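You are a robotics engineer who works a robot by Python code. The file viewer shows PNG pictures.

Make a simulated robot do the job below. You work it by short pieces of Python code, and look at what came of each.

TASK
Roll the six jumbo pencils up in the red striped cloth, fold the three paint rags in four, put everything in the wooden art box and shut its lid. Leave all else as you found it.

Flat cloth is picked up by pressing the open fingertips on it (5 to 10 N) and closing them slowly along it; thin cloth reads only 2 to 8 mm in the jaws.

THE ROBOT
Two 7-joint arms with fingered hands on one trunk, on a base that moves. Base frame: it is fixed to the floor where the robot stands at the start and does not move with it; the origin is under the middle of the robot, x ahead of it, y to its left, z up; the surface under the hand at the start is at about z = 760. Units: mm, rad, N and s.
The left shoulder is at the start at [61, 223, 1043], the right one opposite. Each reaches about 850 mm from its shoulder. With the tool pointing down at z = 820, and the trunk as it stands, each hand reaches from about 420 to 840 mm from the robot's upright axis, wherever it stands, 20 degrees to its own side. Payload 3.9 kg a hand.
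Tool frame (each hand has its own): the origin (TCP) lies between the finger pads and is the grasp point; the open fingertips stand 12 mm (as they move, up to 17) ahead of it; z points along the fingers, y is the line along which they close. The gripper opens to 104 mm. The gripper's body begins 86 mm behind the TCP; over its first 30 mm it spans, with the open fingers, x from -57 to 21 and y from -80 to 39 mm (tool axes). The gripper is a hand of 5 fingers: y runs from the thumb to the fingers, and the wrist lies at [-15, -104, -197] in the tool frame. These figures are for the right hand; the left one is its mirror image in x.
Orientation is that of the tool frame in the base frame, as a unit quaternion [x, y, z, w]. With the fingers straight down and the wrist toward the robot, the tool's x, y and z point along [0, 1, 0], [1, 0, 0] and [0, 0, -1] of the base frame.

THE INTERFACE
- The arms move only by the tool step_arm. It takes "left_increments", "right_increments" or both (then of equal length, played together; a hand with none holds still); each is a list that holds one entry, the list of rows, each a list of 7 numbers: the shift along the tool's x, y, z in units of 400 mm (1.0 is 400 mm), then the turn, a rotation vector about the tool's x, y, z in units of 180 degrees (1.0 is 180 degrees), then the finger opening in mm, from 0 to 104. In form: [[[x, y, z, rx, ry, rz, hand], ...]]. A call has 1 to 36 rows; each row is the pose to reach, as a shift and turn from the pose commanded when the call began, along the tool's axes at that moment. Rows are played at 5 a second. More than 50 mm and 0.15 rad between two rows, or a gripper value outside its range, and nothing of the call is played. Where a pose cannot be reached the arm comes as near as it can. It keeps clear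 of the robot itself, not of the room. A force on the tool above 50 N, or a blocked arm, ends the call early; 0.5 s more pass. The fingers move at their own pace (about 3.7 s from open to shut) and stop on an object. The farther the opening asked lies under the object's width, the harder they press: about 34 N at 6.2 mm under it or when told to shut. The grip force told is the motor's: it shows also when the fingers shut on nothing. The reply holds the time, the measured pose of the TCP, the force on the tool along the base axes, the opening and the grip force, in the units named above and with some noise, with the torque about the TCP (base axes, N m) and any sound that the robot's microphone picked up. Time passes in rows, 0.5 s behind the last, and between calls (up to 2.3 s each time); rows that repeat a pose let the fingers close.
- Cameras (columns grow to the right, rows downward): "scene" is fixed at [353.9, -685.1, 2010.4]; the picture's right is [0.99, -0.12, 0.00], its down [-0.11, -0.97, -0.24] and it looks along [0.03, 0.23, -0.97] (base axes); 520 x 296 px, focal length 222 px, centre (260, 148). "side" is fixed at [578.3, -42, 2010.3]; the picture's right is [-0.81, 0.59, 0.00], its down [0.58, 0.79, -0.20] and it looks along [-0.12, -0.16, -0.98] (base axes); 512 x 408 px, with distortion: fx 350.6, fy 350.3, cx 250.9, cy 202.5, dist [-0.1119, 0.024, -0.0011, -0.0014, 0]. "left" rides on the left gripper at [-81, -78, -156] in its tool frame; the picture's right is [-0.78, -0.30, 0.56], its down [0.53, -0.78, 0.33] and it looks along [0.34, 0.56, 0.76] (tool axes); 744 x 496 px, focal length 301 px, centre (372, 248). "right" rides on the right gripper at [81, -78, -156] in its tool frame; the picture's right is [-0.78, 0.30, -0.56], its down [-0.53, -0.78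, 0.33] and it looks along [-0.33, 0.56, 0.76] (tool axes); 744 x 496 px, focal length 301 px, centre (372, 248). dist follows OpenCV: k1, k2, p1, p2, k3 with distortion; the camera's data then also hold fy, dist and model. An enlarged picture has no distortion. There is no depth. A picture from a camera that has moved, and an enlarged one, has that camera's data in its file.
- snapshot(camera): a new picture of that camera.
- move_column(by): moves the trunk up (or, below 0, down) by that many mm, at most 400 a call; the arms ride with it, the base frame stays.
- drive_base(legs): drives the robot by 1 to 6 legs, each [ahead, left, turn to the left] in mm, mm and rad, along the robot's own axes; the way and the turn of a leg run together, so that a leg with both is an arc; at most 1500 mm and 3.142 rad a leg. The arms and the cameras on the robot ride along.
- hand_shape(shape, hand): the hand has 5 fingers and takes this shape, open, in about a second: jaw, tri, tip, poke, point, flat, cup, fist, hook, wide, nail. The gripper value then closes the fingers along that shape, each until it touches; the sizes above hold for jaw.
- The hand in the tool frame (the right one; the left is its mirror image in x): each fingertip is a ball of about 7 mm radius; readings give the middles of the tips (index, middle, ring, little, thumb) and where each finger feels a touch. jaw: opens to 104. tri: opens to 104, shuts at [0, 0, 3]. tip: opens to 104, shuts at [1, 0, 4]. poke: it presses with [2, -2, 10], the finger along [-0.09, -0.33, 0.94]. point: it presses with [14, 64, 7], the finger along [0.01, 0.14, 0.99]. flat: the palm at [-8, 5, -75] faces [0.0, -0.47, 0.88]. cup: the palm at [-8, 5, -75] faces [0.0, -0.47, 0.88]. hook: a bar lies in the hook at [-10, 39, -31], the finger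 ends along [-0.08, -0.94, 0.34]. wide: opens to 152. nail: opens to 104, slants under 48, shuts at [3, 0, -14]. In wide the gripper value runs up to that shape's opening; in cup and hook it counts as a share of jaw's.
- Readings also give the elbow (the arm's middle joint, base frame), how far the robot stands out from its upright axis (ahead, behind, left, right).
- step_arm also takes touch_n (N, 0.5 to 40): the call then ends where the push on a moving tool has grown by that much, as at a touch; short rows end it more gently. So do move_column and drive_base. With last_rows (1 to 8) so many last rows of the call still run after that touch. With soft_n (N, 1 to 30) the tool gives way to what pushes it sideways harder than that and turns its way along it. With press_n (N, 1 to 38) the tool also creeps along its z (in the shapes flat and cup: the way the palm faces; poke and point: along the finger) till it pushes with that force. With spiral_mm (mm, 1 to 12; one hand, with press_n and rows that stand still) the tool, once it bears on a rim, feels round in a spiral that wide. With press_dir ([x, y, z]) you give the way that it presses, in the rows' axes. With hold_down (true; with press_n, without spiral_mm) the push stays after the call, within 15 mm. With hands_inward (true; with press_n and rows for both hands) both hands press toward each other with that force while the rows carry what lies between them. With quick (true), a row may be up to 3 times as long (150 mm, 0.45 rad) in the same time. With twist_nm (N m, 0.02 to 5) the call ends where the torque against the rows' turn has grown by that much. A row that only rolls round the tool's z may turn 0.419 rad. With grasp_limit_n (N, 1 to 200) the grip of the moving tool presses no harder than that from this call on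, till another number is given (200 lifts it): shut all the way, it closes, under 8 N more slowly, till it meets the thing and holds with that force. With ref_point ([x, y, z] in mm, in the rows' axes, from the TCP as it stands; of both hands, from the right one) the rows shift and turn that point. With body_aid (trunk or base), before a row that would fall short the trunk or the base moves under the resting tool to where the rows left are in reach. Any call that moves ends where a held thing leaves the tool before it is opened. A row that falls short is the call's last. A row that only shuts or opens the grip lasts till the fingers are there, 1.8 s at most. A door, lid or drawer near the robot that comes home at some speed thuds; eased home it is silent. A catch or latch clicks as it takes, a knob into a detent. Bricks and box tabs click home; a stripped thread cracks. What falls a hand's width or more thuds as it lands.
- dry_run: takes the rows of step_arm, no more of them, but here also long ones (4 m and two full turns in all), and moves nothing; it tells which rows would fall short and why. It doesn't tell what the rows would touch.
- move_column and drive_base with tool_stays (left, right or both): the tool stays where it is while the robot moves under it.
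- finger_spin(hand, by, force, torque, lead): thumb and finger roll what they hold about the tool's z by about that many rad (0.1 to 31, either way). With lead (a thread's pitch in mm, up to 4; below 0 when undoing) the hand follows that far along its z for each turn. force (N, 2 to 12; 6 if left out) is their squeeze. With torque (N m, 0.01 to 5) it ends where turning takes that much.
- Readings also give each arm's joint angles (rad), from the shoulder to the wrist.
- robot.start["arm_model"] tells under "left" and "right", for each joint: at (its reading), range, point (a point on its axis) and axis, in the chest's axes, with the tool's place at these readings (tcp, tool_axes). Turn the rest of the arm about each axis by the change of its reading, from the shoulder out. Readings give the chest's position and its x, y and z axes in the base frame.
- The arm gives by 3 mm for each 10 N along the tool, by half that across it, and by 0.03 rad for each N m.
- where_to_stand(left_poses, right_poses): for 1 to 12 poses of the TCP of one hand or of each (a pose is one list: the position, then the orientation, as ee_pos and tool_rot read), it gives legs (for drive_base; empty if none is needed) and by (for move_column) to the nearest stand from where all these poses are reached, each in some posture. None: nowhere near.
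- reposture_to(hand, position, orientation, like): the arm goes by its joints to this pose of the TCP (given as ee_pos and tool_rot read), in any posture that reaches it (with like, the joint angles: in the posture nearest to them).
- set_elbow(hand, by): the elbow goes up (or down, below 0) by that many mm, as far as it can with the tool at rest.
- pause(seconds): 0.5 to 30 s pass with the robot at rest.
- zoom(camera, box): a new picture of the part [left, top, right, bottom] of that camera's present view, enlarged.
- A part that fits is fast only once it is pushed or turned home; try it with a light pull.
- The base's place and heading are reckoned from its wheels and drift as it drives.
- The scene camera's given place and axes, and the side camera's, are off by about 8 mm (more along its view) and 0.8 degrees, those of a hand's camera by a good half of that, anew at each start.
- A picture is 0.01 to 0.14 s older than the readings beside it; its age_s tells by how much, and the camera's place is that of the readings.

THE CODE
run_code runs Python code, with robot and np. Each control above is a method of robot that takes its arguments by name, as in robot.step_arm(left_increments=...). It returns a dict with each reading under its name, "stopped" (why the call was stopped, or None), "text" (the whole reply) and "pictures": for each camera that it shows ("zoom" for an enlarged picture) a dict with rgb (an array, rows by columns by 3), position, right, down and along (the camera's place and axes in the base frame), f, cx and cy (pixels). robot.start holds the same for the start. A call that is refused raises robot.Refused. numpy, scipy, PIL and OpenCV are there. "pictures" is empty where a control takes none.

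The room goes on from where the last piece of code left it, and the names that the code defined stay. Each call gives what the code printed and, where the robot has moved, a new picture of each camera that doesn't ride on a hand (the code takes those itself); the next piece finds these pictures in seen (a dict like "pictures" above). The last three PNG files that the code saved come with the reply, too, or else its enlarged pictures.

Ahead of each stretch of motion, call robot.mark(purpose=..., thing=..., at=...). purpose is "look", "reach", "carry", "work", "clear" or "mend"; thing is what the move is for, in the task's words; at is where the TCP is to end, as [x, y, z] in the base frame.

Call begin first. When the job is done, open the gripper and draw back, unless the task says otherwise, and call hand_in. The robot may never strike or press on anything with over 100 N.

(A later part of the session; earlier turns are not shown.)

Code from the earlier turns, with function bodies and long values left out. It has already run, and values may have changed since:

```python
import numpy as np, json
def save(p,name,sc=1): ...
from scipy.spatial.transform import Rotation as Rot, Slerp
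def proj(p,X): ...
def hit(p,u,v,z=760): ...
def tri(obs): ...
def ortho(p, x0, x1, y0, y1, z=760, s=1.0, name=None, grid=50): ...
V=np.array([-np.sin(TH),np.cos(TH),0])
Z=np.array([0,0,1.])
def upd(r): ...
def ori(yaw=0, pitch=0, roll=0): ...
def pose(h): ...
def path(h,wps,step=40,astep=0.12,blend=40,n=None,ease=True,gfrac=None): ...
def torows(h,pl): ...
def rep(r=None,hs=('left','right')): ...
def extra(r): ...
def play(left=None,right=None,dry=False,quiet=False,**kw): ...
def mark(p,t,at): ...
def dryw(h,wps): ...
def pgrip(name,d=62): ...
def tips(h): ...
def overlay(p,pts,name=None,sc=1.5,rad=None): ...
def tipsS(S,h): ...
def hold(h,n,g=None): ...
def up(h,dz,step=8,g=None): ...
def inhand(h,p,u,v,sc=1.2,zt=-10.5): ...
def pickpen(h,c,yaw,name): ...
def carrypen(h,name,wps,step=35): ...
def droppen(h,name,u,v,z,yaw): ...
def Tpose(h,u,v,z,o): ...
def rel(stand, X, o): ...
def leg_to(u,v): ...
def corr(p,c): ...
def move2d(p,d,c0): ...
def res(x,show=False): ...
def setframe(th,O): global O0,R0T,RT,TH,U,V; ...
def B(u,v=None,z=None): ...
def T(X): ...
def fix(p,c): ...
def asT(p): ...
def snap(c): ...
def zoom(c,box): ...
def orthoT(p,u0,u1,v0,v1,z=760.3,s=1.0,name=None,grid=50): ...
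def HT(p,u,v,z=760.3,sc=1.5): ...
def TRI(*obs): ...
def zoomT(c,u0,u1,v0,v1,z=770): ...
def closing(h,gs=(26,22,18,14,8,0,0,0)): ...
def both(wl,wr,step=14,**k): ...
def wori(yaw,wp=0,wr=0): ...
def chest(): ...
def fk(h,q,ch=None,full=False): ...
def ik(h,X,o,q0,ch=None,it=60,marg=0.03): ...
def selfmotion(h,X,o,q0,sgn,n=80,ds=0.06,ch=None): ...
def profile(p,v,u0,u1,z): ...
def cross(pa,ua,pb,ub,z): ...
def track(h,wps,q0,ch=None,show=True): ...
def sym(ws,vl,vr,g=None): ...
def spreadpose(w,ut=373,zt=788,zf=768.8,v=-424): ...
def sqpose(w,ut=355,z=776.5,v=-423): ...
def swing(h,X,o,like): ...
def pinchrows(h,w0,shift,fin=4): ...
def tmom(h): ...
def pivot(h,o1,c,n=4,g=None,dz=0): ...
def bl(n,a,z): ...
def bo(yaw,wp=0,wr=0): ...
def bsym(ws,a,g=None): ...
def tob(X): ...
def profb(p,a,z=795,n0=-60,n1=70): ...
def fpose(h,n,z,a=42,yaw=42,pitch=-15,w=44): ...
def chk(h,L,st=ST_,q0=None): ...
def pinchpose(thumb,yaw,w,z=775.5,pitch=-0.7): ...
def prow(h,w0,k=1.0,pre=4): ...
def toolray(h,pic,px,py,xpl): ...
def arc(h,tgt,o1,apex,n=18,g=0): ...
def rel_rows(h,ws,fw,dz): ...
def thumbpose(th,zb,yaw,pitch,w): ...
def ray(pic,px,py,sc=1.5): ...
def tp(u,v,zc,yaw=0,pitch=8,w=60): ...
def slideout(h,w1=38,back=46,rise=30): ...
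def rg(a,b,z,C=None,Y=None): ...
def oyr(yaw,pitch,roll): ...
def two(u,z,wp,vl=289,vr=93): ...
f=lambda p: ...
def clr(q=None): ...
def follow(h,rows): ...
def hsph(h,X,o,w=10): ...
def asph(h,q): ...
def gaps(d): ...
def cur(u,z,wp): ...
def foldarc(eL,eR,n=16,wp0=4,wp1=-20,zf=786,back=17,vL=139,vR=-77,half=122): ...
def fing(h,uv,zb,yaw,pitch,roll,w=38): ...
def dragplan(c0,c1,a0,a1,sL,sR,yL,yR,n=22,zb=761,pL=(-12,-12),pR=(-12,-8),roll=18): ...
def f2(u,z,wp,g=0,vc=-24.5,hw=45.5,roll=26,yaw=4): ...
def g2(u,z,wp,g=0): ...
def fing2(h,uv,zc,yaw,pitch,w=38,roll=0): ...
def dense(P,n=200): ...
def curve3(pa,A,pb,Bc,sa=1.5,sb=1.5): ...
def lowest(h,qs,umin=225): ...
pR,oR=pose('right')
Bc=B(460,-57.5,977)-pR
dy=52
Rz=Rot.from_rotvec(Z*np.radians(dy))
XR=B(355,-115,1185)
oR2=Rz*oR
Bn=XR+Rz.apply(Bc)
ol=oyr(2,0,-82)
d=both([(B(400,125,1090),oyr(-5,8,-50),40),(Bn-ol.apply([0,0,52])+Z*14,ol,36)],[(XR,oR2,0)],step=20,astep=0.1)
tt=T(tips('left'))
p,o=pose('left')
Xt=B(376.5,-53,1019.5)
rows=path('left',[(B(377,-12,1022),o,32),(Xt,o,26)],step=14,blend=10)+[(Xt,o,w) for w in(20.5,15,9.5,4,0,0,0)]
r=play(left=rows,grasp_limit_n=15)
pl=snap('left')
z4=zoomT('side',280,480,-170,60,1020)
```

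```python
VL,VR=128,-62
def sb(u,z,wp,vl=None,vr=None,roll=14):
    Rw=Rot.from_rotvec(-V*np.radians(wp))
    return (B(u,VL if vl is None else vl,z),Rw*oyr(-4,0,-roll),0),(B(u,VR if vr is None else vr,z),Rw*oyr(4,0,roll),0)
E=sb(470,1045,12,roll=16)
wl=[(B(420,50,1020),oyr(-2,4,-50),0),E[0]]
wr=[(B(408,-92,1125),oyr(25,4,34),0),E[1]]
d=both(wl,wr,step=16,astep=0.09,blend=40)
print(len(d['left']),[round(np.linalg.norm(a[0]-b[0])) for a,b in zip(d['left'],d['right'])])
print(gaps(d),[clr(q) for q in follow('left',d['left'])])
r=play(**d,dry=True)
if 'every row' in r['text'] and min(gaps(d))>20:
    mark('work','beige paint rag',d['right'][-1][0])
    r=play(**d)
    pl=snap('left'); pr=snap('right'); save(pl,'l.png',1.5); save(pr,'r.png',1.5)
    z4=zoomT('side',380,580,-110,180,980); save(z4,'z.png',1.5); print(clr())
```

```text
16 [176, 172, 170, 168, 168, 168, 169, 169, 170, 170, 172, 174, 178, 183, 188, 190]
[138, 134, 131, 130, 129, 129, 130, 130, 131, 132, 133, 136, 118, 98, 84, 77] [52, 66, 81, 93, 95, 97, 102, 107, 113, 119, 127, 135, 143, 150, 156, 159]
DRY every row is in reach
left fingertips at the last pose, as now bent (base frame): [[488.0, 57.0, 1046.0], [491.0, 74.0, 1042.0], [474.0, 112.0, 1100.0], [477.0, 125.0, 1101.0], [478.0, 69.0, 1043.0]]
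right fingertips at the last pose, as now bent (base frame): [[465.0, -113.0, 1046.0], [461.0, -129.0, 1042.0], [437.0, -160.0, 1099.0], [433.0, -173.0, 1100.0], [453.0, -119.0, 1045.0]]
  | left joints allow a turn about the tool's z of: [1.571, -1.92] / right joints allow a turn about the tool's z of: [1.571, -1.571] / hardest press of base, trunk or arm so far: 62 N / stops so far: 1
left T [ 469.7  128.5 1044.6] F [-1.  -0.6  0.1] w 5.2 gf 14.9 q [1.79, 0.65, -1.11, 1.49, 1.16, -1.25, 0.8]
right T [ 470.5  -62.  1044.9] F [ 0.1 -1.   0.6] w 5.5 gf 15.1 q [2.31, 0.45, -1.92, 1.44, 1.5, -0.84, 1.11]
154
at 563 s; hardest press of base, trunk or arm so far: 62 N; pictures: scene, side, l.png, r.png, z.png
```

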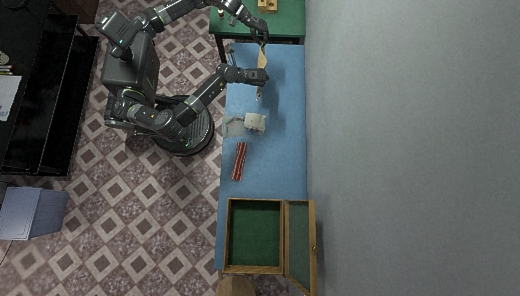

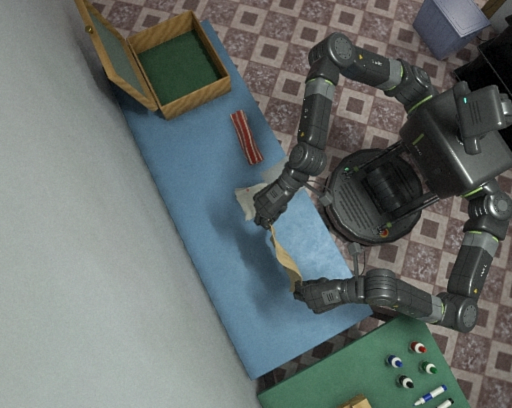

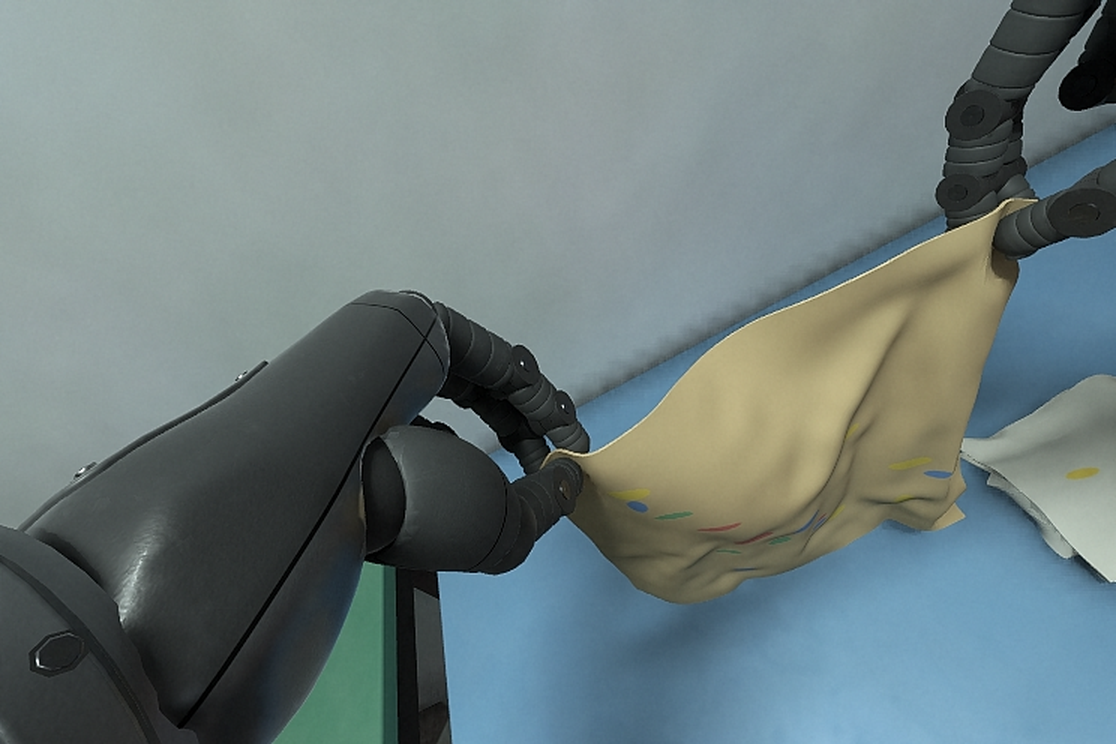

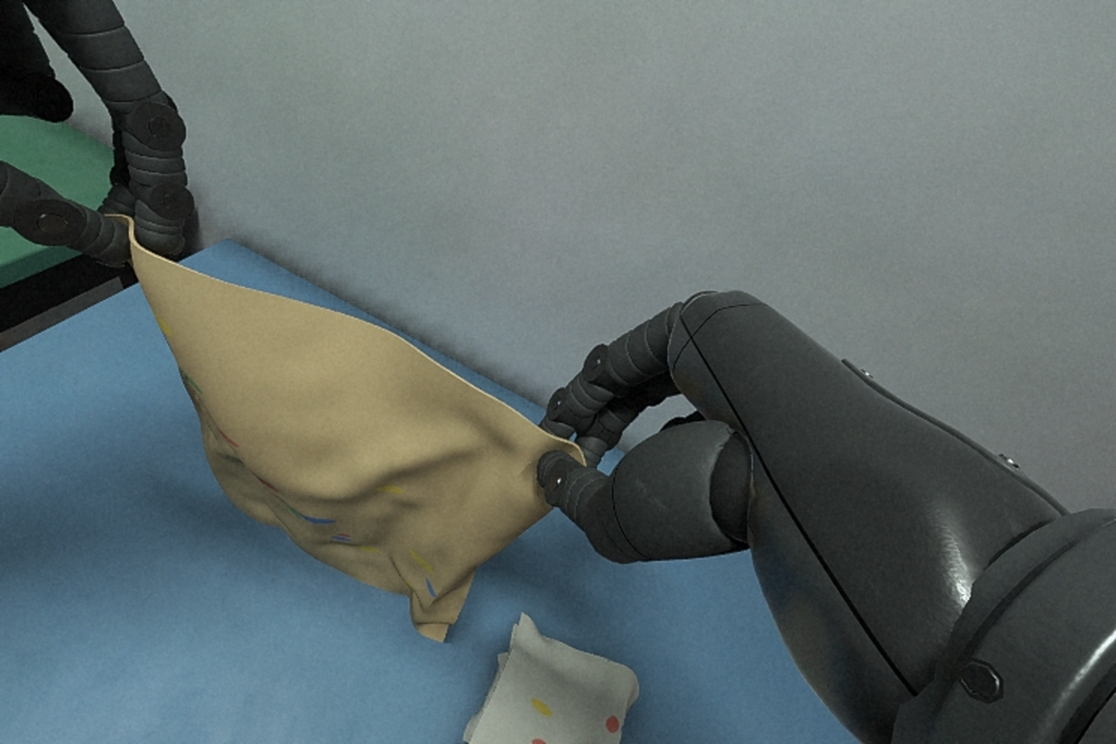

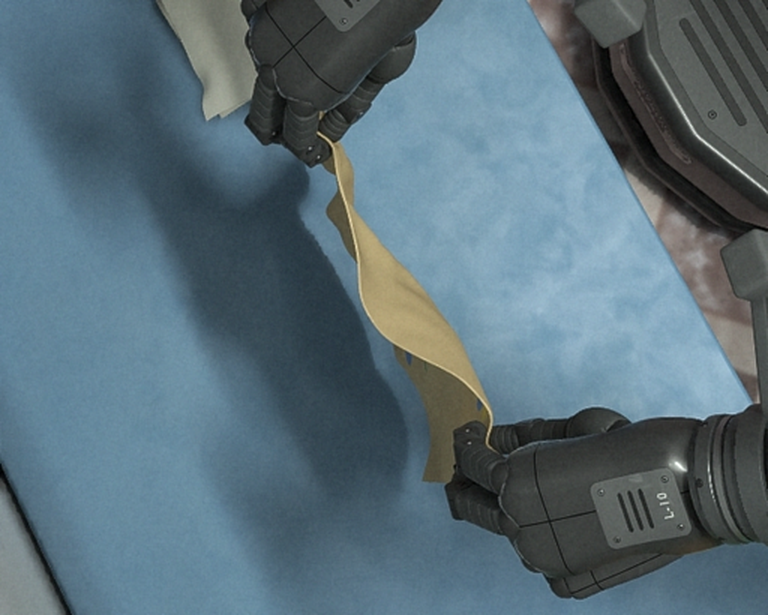

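```python
print('A',TRI((pl,965,516,1.5),(pr,445,641,1.5)))
Et=curve3(pl,[(560,451),(590,453),(640,422),(680,378),(720,340),(760,318),(850,280),(920,244),(985,215),(1010,200)],pr,[(110,215),(130,218),(135,245),(180,263),(250,287),(330,310),(395,335),(470,385),(540,428),(575,445),(585,463)])
print(np.linalg.norm(np.diff(Et,axis=0),axis=1).sum())
print([HT(z4,424,482,z).round() for z in(820,840)])
```

```text
A (array([448.2, -76. , 815.6]), [2.0156867109508676, 2.015686710950705])
(560, 451) [261. 290.] [551.5 143.5 948.1] 0.0
(590, 453) [168. 258.] [ 474.8  115.3 1036.6] 0.0
(640, 422) [200. 270.] [ 466.1   91.5 1051.3] 0.0
(680, 378) [304. 302.] [ 488.4   66.4 1035.6] 0.1
(720, 340) [395. 335.] [ 514.6   34.8 1014.7] 0.1
(760, 318) [395. 335.] [ 491.8   25.4 1041.4] 0.5
(850, 280) [456. 375.] [ 481.8   -7.1 1048.3] 0.0
(920, 244) [458. 377.] [ 460.   -11.9 1074. ] 0.0
(985, 215) [512. 411.] [ 459.6  -33.8 1072.1] 0.0
(1010, 200) [486. 395.] [ 447.2  -23.9 1088.1] 0.0
382.32103397933906
[array([498., 153., 820.]), array([499., 151., 840.])]
at 563 s; hardest press of base, trunk or arm so far: 62 N; pictures: none, as the robot has not moved
```

```python
P_=np.array([HT(z4,x,y,z) for x,y,z in[(322,130,1052),(336,165,1052),(351,215,1050),(359,270,1046),(366,310,1043),(390,342,1043),(440,366,1046),(475,392,1050),(492,425,1052),(490,447,1052)]]); print(P_.round()); print(np.linalg.norm(np.diff(P_,axis=0),axis=1).sum(), np.linalg.norm(P_[0]-P_[-1]))
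for a,b in [((852,431),(392,489)),((912,463),(420,561)),((936,474),(431,588)),((718,528),(228,440))]: print(TRI((pl,*a,1.5),(pr,*b,1.5))[0].round())
```

```text
[[ 472.  -58. 1052.]
 [ 474.  -37. 1052.]
 [ 480.  -10. 1050.]
 [ 490.   18. 1046.]
 [ 496.   39. 1043.]
 [ 493.   60. 1043.]
 [ 476.   84. 1046.]
 [ 466.  104. 1050.]
 [ 467.  123. 1052.]
 [ 474.  132. 1052.]]
205.08011731637066 190.3399832481402
[466.  -1. 962.]
[457. -32. 915.]
[453. -45. 896.]
[455.  80. 957.]
at 563 s; hardest press of base, trunk or arm so far: 62 N; pictures: none, as the robot has not moved
```

```python
VL,VR=138,-65
W=[sb(520,1025,14,roll=13),sb(556,1003,15,roll=12),sb(530,972,13,roll=12),sb(425,873,6,roll=12),sb(358,865,4,roll=12)]
d=both([w[0] for w in W],[w[1] for w in W],step=15,astep=0.09,blend=22)
print(len(d['left']),min(gaps(d)),[clr(q) for q in follow('left',d['left'])])
r=play(**d,dry=True)
if 'every row' in r['text'] and min(gaps(d))>20:
    mark('work','beige paint rag',d['right'][-1][0])
    r=play(**d)
    pl=snap('left'); pr=snap('right'); save(pl,'l.png',1.5); save(pr,'r.png',1.5)
    z4=zoomT('side',300,580,-130,200,770); save(z4,'z.png',1.5); print(clr())
```

```text
25 67 [155, 157, 158, 161, 163, 165, 164, 160, 152, 144, 137, 130, 124, 119, 115, 111, 107, 105, 103, 102, 102, 103, 105, 107, 107]
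DRY every row is in reach
left fingertips at the last pose, as now bent (base frame): [[378.0, 82.0, 865.0], [380.0, 100.0, 862.0], [372.0, 132.0, 924.0], [374.0, 145.0, 927.0], [369.0, 93.0, 865.0]]
right fingertips at the last pose, as now bent (base frame): [[353.0, -99.0, 864.0], [348.0, -115.0, 863.0], [333.0, -144.0, 923.0], [329.0, -156.0, 925.0], [341.0, -104.0, 865.0]]
  | left joints allow a turn about the tool's z of: [3.491, -2.269] / right joints allow a turn about the tool's z of: [2.443, -0.524] / hardest press of base, trunk or arm so far: 62 N / stops so far: 1
left T [358.1 137.6 865.4] F [ 0.2 -0.5  0. ] w 5.2 gf 15.3 q [1.5, 0.89, -1.24, 2.0, 0.96, -1.21, 1.11]
right T [357.1 -64.6 864.6] F [ 0.  -1.  -0.1] w 5.5 gf 14.7 q [2.19, 0.54, -2.1, 1.94, 1.03, -0.86, 1.7]
110
at 569 s; hardest press of base, trunk or arm so far: 62 N; pictures: scene, side, l.png, r.png, z.png
```

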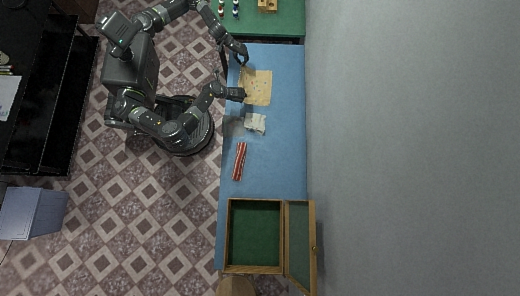

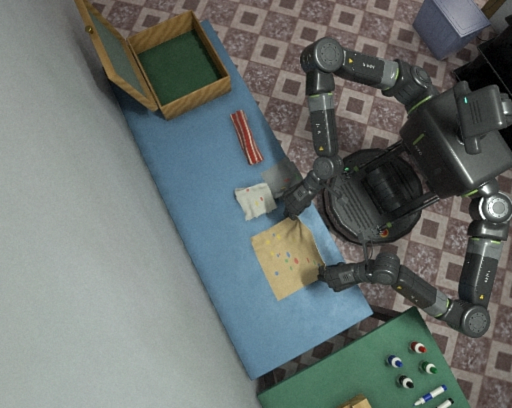

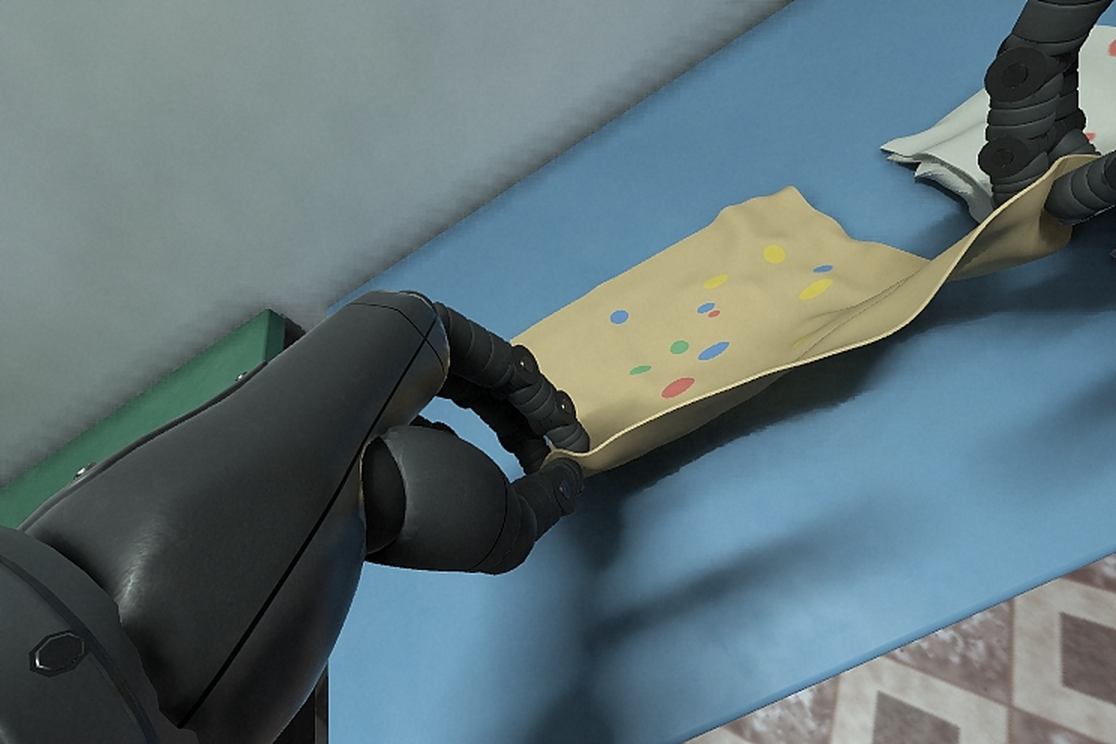

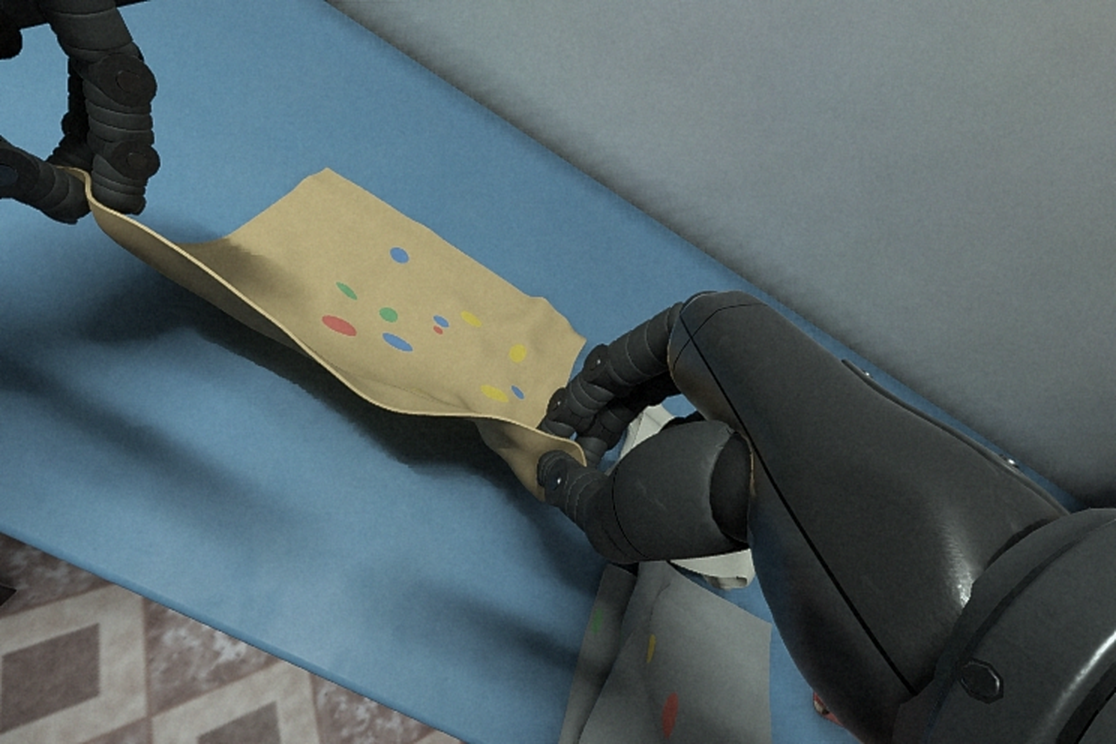

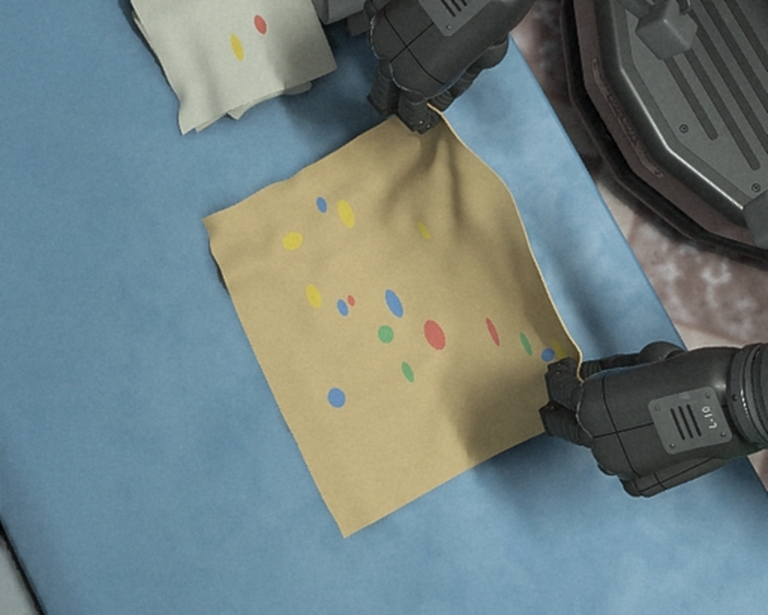

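```python
print('FR',TRI((pl,793,186,1.5),(pr,586,340,1.5)),HT(z4,202,221,768),'FL',HT(pr,327,168,761.5),HT(z4,344,539,761.5))
print('side edges',HT(pl,900,252,762),HT(pr,250,218,762),'edge mid',HT(pl,620,275,762),HT(pr,450,245,762))
print(np.linalg.norm(HT(z4,202,221,768)-HT(z4,344,539,761.5)))
```

```text
FR (array([513.1, -73.9, 772.3]), [0.46367104603669984, 0.46367104603660403]) [526.3 -70.9 768. ] FL [538.5 163.8 761.5] [541.6 168.3 761.5]
side edges [428.4 -85.  762. ] [460.3 164.7 762. ] edge mid [536.9  59.3 762. ] [535.9  55.9 762. ]
239.77208759353744
at 569 s; hardest press of base, trunk or arm so far: 62 N; pictures: none, as the robot has not moved
```

```python
d=foldarc(538,531,n=18,wp0=4,wp1=-11,zf=784,back=21,vL=145,vR=-59,half=120)
print([T(x[0]).round().tolist() for x in d['left']][::3],T(d['left'][-1][0]),T(d['right'][-1][0]))
print(min(clr(q) for q in follow('left',d['left'])),min(gaps(d)))
r=play(**d,dry=True)
if 'every row' in r['text']:
    mark('work','beige paint rag',d['right'][-1][0])
    r=play(**d)
    pl=snap('left'); pr=snap('right'); save(pl,'l.png',1.5); save(pr,'r.png',1.5)
    z4=zoomT('side',340,600,-130,200,770); save(z4,'z.png',1.5)
```

```text
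[[365.0, 138.0, 868.0], [405.0, 139.0, 873.0], [442.0, 141.0, 866.0], [474.0, 142.0, 849.0], [499.0, 143.0, 824.0], [514.0, 145.0, 794.0]] [517. 145. 784.] [510. -59. 784.]
106 66
DRY every row is in reach
left fingertips at the last pose, as now bent (base frame): [[537.0, 67.0, 782.0], [538.0, 85.0, 780.0], [545.0, 114.0, 844.0], [549.0, 127.0, 846.0], [528.0, 77.0, 785.0]]
right fingertips at the last pose, as now bent (base frame): [[505.0, -115.0, 781.0], [499.0, -131.0, 780.0], [500.0, -162.0, 841.0], [497.0, -174.0, 844.0], [493.0, -120.0, 785.0]]
  | left joints allow a turn about the tool's z of: [0.698, -1.047] / right joints allow a turn about the tool's z of: [0.698, -0.698] / hardest press of base, trunk or arm so far: 62 N / stops so far: 1
left T [517.3 146.1 784.1] F [ 0.4 -1.   0.3] w 5.2 gf 15.6 q [1.52, 0.4, -1.23, 0.88, 1.25, -1.13, 0.46]
right T [510.5 -58.3 783.7] F [-0.8 -1.  -0.4] w 5.5 gf 15.2 q [1.8, 0.18, -1.94, 0.84, 1.76, -0.85, 0.69]
at 573 s; hardest press of base, trunk or arm so far: 62 N; pictures: scene, side, l.png, r.png, z.png
```

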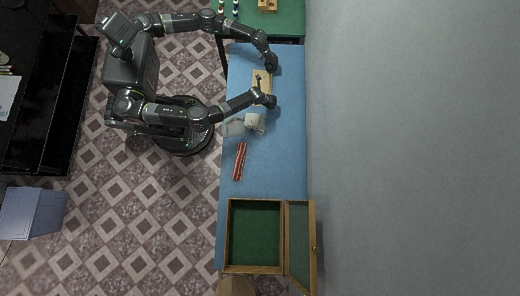

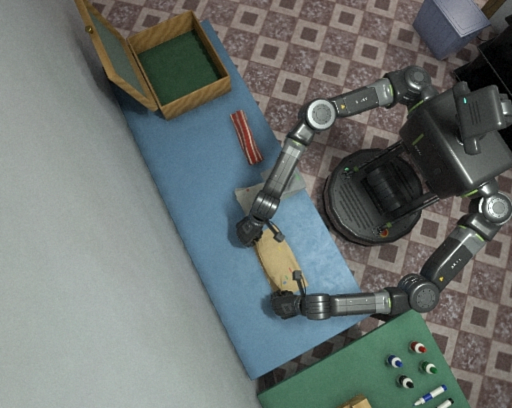

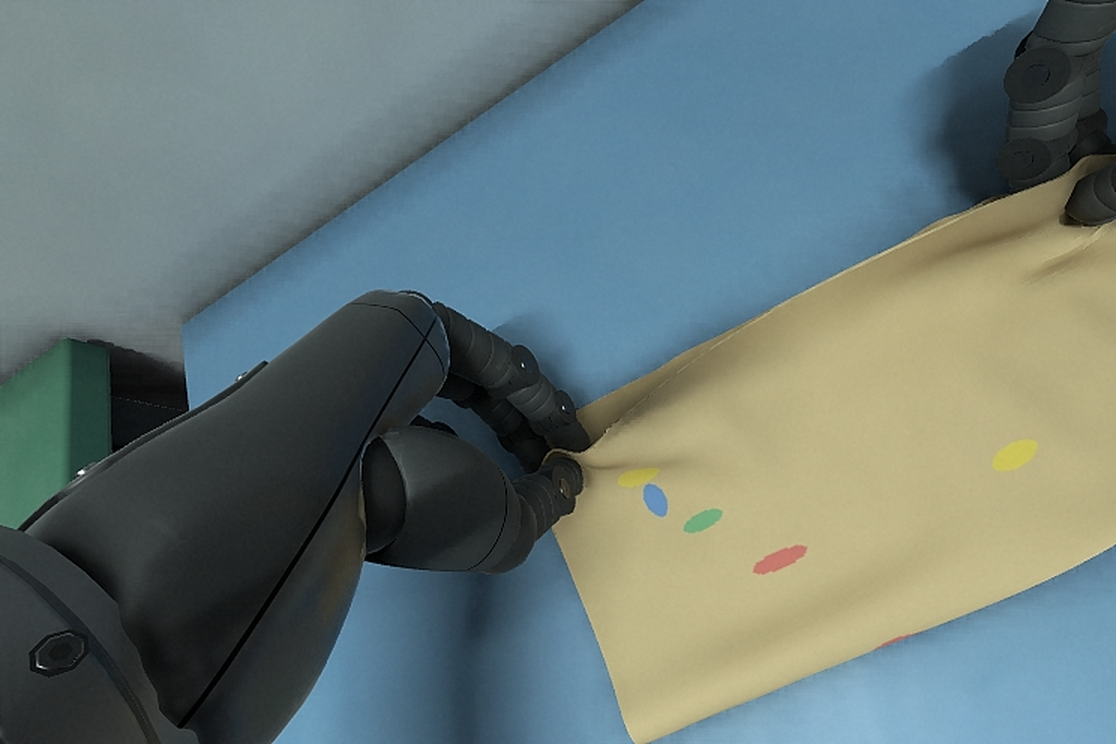

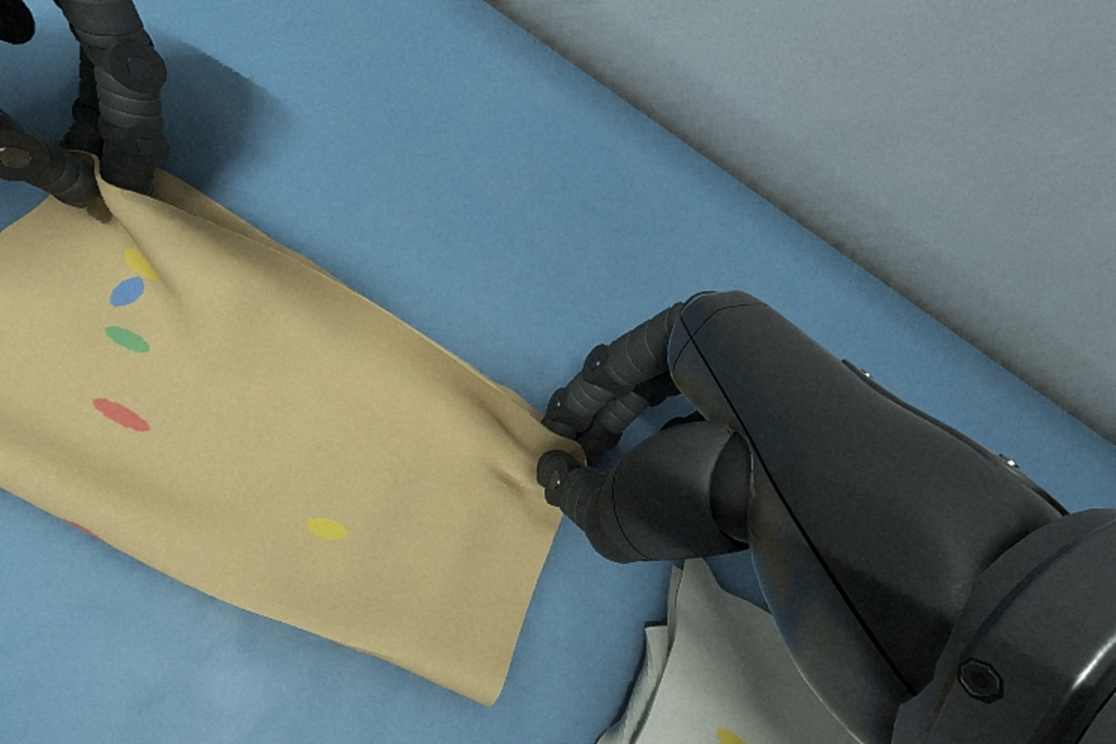

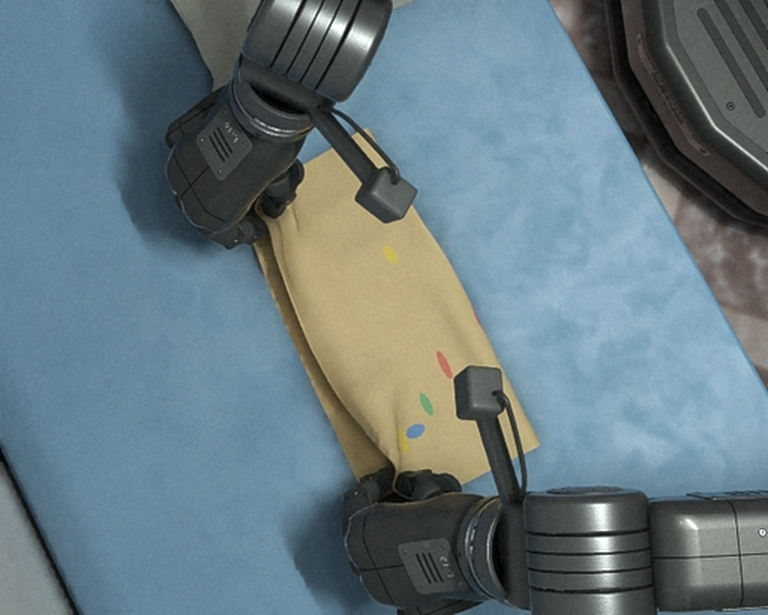

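```python
ws=[10,15.5,21,26,31,36,38,38]; fw=[2,6,10,15,19,21,18,8]; dz=[0,0,0,2,9,22,42,58]
d=dict(left=rel_rows('left',ws,fw,dz),right=rel_rows('right',ws,fw,dz))
r=play(**d,dry=True)
if 'every row' in r['text']:
    mark('clear','beige paint rag',d['right'][-1][0])
    r=play(**d)
    pl=snap('left'); pr=snap('right'); save(pl,'l.png',1.5); save(pr,'r.png',1.5)
    z4=zoomT('side',340,600,-130,200,770); save(z4,'z.png',1.5)
```

```text
DRY every row is in reach
left fingertips at the last pose, as now bent (base frame): [[544.0, 65.0, 840.0], [546.0, 83.0, 838.0], [553.0, 113.0, 902.0], [556.0, 125.0, 904.0], [536.0, 76.0, 842.0]]
right fingertips at the last pose, as now bent (base frame): [[513.0, -115.0, 839.0], [507.0, -132.0, 838.0], [508.0, -162.0, 899.0], [505.0, -175.0, 902.0], [502.0, -121.0, 843.0]]
  | left joints allow a turn about the tool's z of: [0.698, -0.873] / right joints allow a turn about the tool's z of: [0.698, -0.698] / hardest press of base, trunk or arm so far: 62 N / stops so far: 1
left T [524.3 144.4 843.3] F [ 0.5 -0.6  0.3] w 36.1 gf 0.1 q [1.63, 0.38, -1.25, 0.85, 1.31, -1.21, 0.45]
right T [517.5 -57.  842.6] F [-0.8 -1.2 -0.3] w 35.9 gf 0.1 q [1.89, 0.17, -1.91, 0.8, 1.81, -0.95, 0.64]
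at 576 s; hardest press of base, trunk or arm so far: 62 N; pictures: scene, side, l.png, r.png, z.png
```

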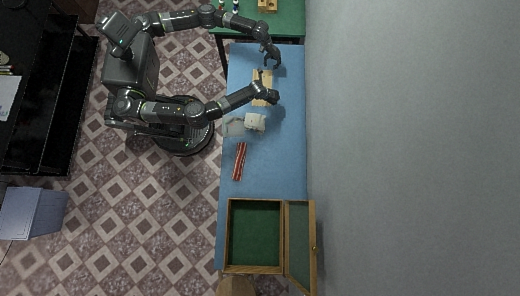

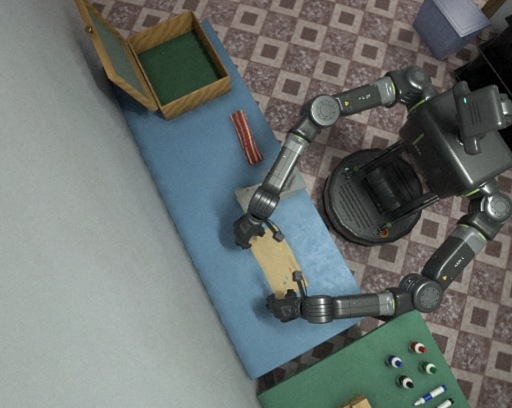

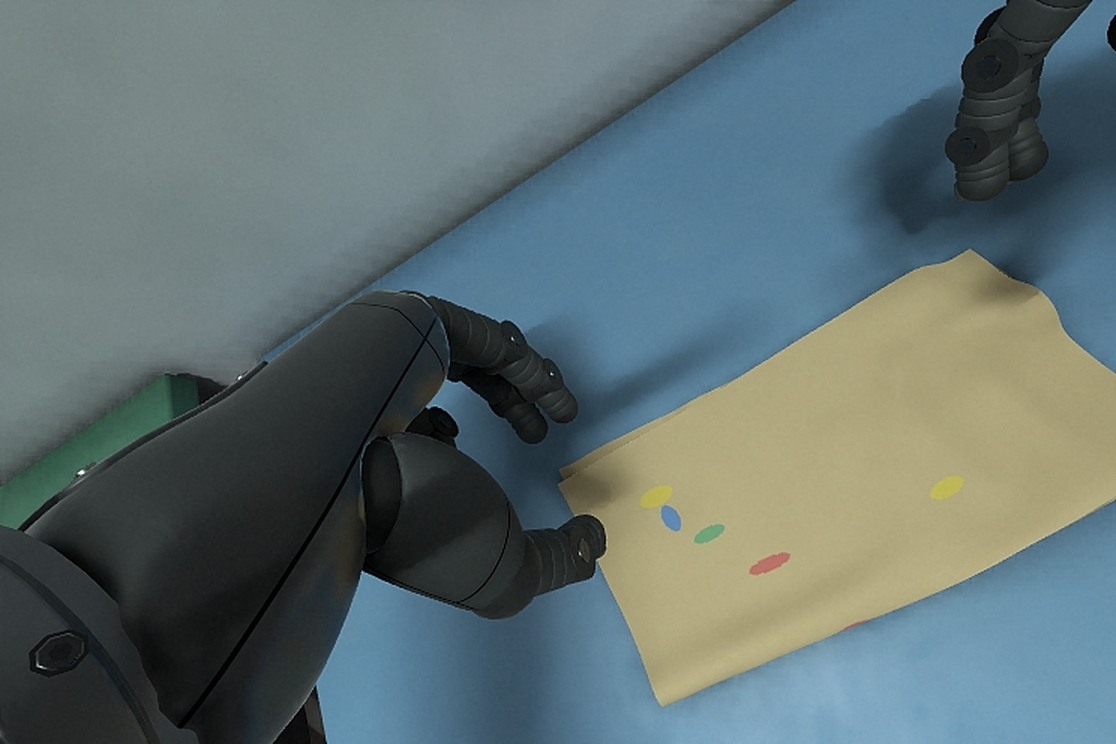

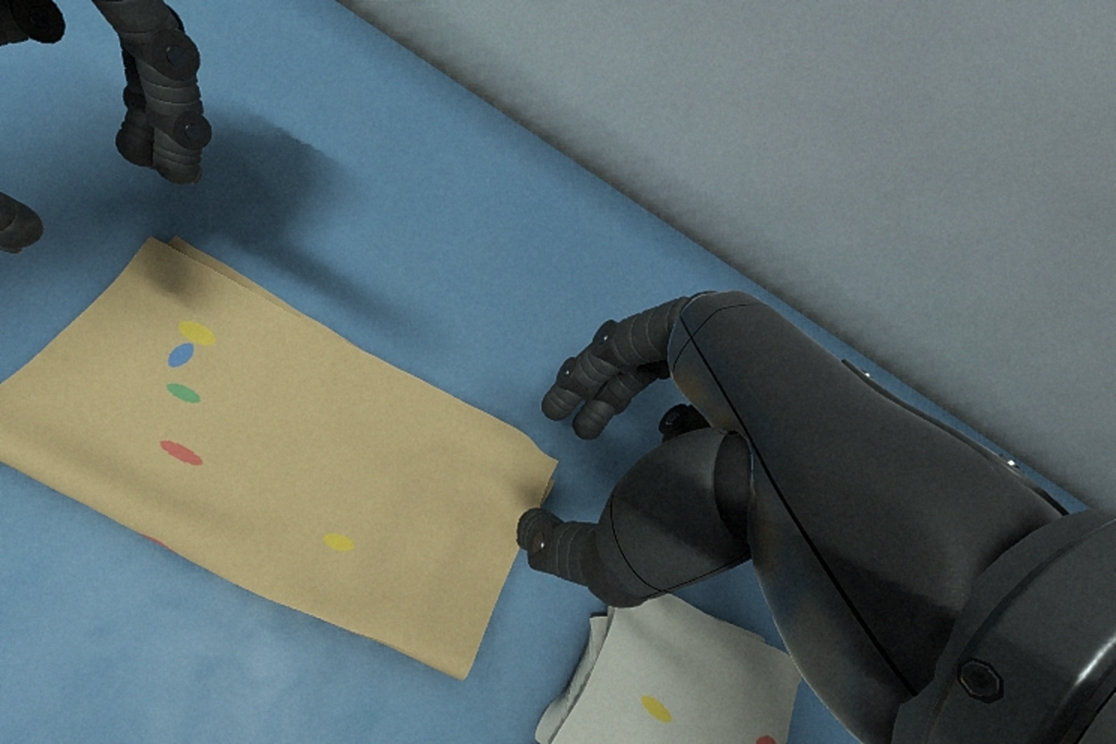

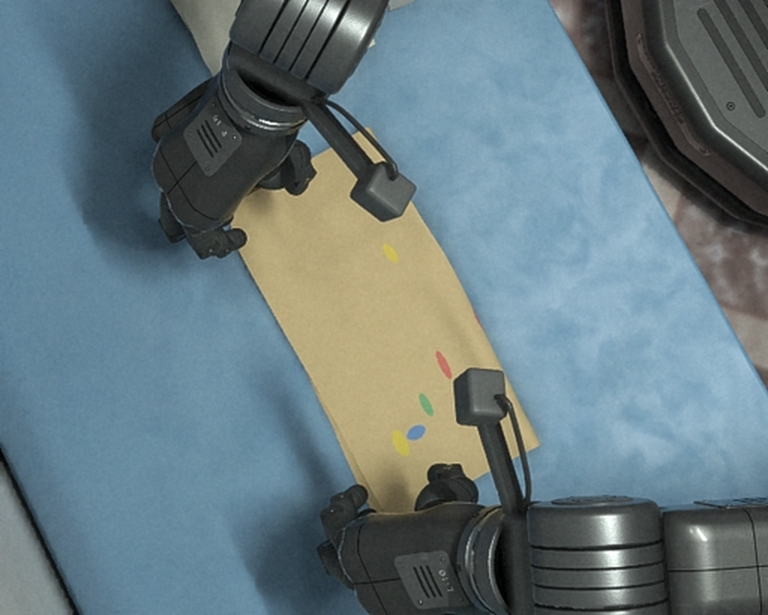

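```python
print('FL',TRI((pl,558,484,1.5),(pr,151,237,1.5))[0],'FR',TRI((pl,970,249,1.5),(pr,558,461,1.5))[0],'NL',HT(pl,663,706,764),HT(z4,540,446,764),'NR',HT(pr,463,680,764),HT(z4,370,129,764))
zg=zoomT('side',200,540,-330,-30,770)
print('grey',[HT(zg,x,y,z).round().tolist() for x,y,z in[(558,275,765),(412,348,765),(312,203,763)]])
d,cs=dragplan((473,43),(353,0),89,0,92,78,(0,-35),(20,-10),pL=(-14,-18),pR=(-17,-14),zb=760.2)
for c,ax in cs[::3]:
    nrm=np.array([ax[1],-ax[0]]); print([ (c+a*ax+b*nrm).round().tolist() for a,b in[(-122,60),(-122,-60),(122,60),(122,-60)]])
print(gaps(d)); print([clr(q) for q in follow('left',d['left'])])
```

```text
FL [533.1 166.2 770.6] FR [535.7 -73.2 769.1] NL [420.2 167.  764. ] [421.8 171.3 764. ] NR [419.3 -78.4 764. ] [419.9 -72.1 764. ]
grey [[255.0, -141.0, 765.0], [368.0, -143.0, 765.0], [380.0, -265.0, 763.0]]
[[531.0, -80.0], [411.0, -78.0], [535.0, 164.0], [415.0, 166.0]]
[[497.0, -93.0], [379.0, -71.0], [541.0, 147.0], [423.0, 169.0]]
[[448.0, -104.0], [338.0, -55.0], [546.0, 119.0], [437.0, 168.0]]
[[399.0, -108.0], [303.0, -36.0], [546.0, 87.0], [450.0, 159.0]]
[[351.0, -105.0], [274.0, -12.0], [539.0, 51.0], [462.0, 143.0]]
[[306.0, -95.0], [253.0, 12.0], [524.0, 13.0], [471.0, 121.0]]
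[[265.0, -80.0], [238.0, 37.0], [503.0, -25.0], [476.0, 92.0]]
[[234.0, -62.0], [231.0, 58.0], [478.0, -57.0], [475.0, 63.0]]
[64, 64, 64, 65, 67, 68, 70, 72, 75, 77, 80, 83, 86, 90, 93, 89, 85, 81, 77, 73, 69, 67, 66]
[106, 107, 108, 111, 113, 115, 117, 119, 121, 123, 126, 128, 131, 134, 137, 140, 144, 147, 150, 153, 156, 158, 159]
at 576 s; hardest press of base, trunk or arm so far: 62 N; pictures: 907_zoom.png
```

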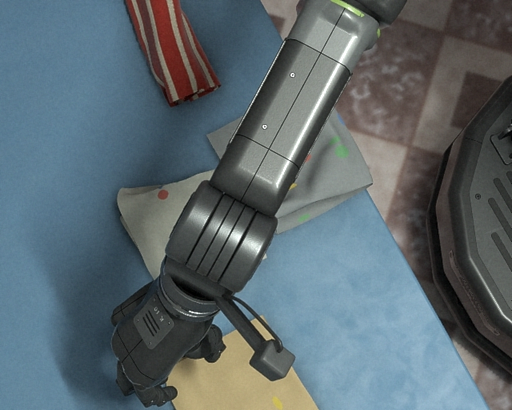

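```python
d,cs=dragplan((477,45.5),(352.5,0),90,-1,92,78,(0,-35),(20,-10),pL=(-13,-18),pR=(-17,-14),zb=759.8)
ap=both([(d['left'][0][0]+Z*22,d['left'][0][1],38),(d['left'][0][0],None,38)],[(d['right'][0][0]+Z*22,d['right'][0][1],38),(d['right'][0][0],None,38)],step=16)
print(gaps(ap))
r=play(left=ap['left']+d['left'],right=ap['right']+d['right'],dry=True)
if 'every row' in r['text']:
    mark('reach','beige paint rag',d['right'][0][0])
    r=play(**ap)
    mark('work','beige paint rag',d['right'][-1][0])
    r=play(left=[d['left'][0]]*3+d['left'][1:],right=[d['right'][0]]*3+d['right'][1:],press_n=4)
    for h in d: print(h,T(tips(h)).round(1)[[0,1,4]].tolist())
    pl=snap('left'); pr=snap('right'); save(pl,'l.png',1.5); save(pr,'r.png',1.5)
    z3=zoomT('side',200,580,-180,180,770); save(z3,'z.png',1.5)
```

```text
[65, 65, 65, 65, 64, 64, 64, 64, 64]
DRY every row is in reach
left fingertips at the last pose, as now bent (base frame): [[429.0, -69.0, 771.0], [439.0, -55.0, 766.0], [450.0, -21.0, 825.0], [460.0, -11.0, 828.0], [397.0, -28.0, 786.0]]
right fingertips at the last pose, as now bent (base frame): [[277.0, -14.0, 772.0], [270.0, -30.0, 766.0], [241.0, -56.0, 825.0], [237.0, -68.0, 828.0], [225.0, -6.0, 783.0]]
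  | left joints allow a turn about the tool's z of: [1.396, -1.571] / right joints allow a turn about the tool's z of: [1.047, -0.698] / hardest press of base, trunk or arm so far: 62 N / stops so far: 1
left T [452.1 131.4 780.4] F [ 0.4 -0.5  3.5] w 37.0 gf 0.0 q [1.44, 0.59, -1.24, 1.31, 1.21, -1.15, 0.81]
right T [452.5 -35.1 780.9] F [-1.  -0.6  0.6] w 37.2 gf 0.1 q [1.77, 0.24, -1.84, 0.95, 1.89, -0.94, 0.43]
  | left joints allow a turn about the tool's z of: [0.698, -1.396] / right joints allow a turn about the tool's z of: [2.094, -6.283] / hardest press of base, trunk or arm so far: 62 N / stops so far: 1
left T [421.2   6.3 782.6] F [ 1.8 -0.8  0.8] w 37.4 gf 0.1 q [1.49, 0.24, -1.21, 0.99, 1.43, -1.3, 0.21]
right T [251.8  12.  780.3] F [-0.8 -1.8  1.9] w 37.6 gf 0.0 q [1.95, 0.35, -1.99, 2.03, 1.06, -1.08, 2.17]
left [[436.1, -15.3, 773.4], [443.6, -0.3, 769.4], [399.2, 20.6, 788.5]]
right [[278.2, 16.9, 772.3], [274.0, 0.8, 767.8], [225.9, 17.6, 784.6]]
at 585 s; hardest press of base, trunk or arm so far: 62 N; pictures: scene, side, l.png, r.png, z.png
```

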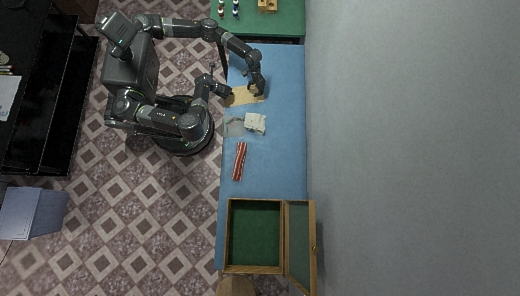

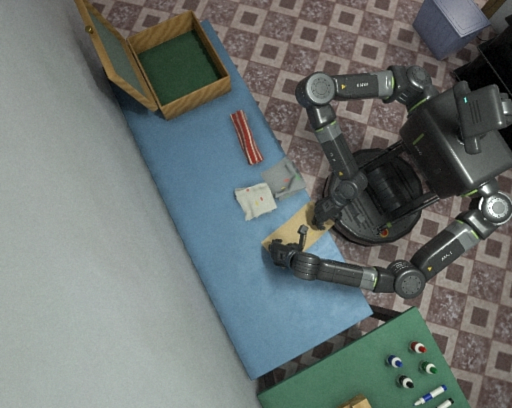

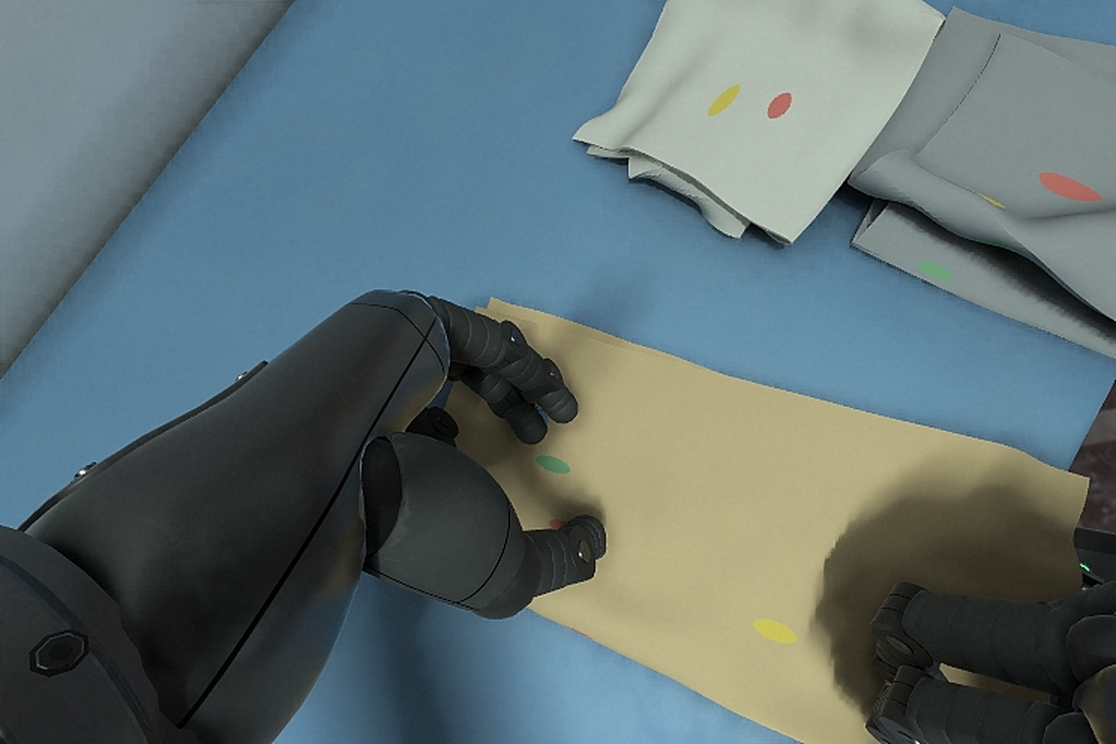

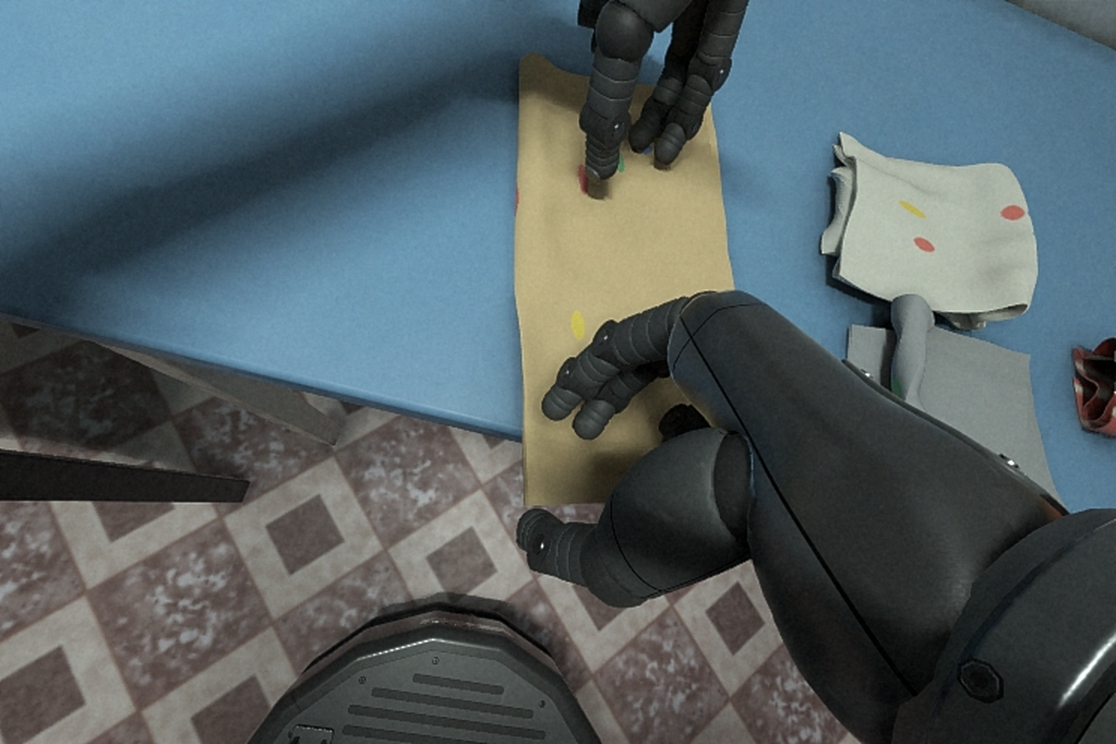

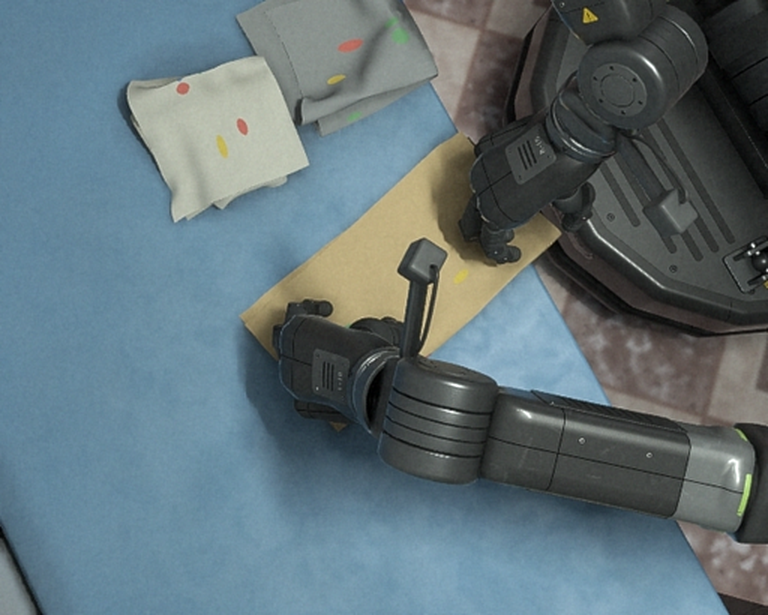

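```python
NR=HT(pl,1089,478,762); NL=HT(pr,526,505,757); FR=HT(pl,491,297,761.5); FL=HT(pr,523,55,766)
print(NR.round(1),HT(z3,459,131,762).round(1),NL.round(1),HT(z3,562,234,757).round(1),FR.round(1),FL.round(1))
print(np.degrees(np.arctan2(*(FR-NR)[1::-1])),np.degrees(np.arctan2(*(FL-NL)[1::-1])))
```

```text
[258.  -96.9 762. ] [262.3 -90.4 762. ] [233.5  18.6 757. ] [228.9  25.1 757. ] [498.8 -43.7 761.5] [475.1  75.3 766. ]
12.456142234872283 13.22036442582917
at 585 s; hardest press of base, trunk or arm so far: 62 N; pictures: none, as the robot has not moved
```

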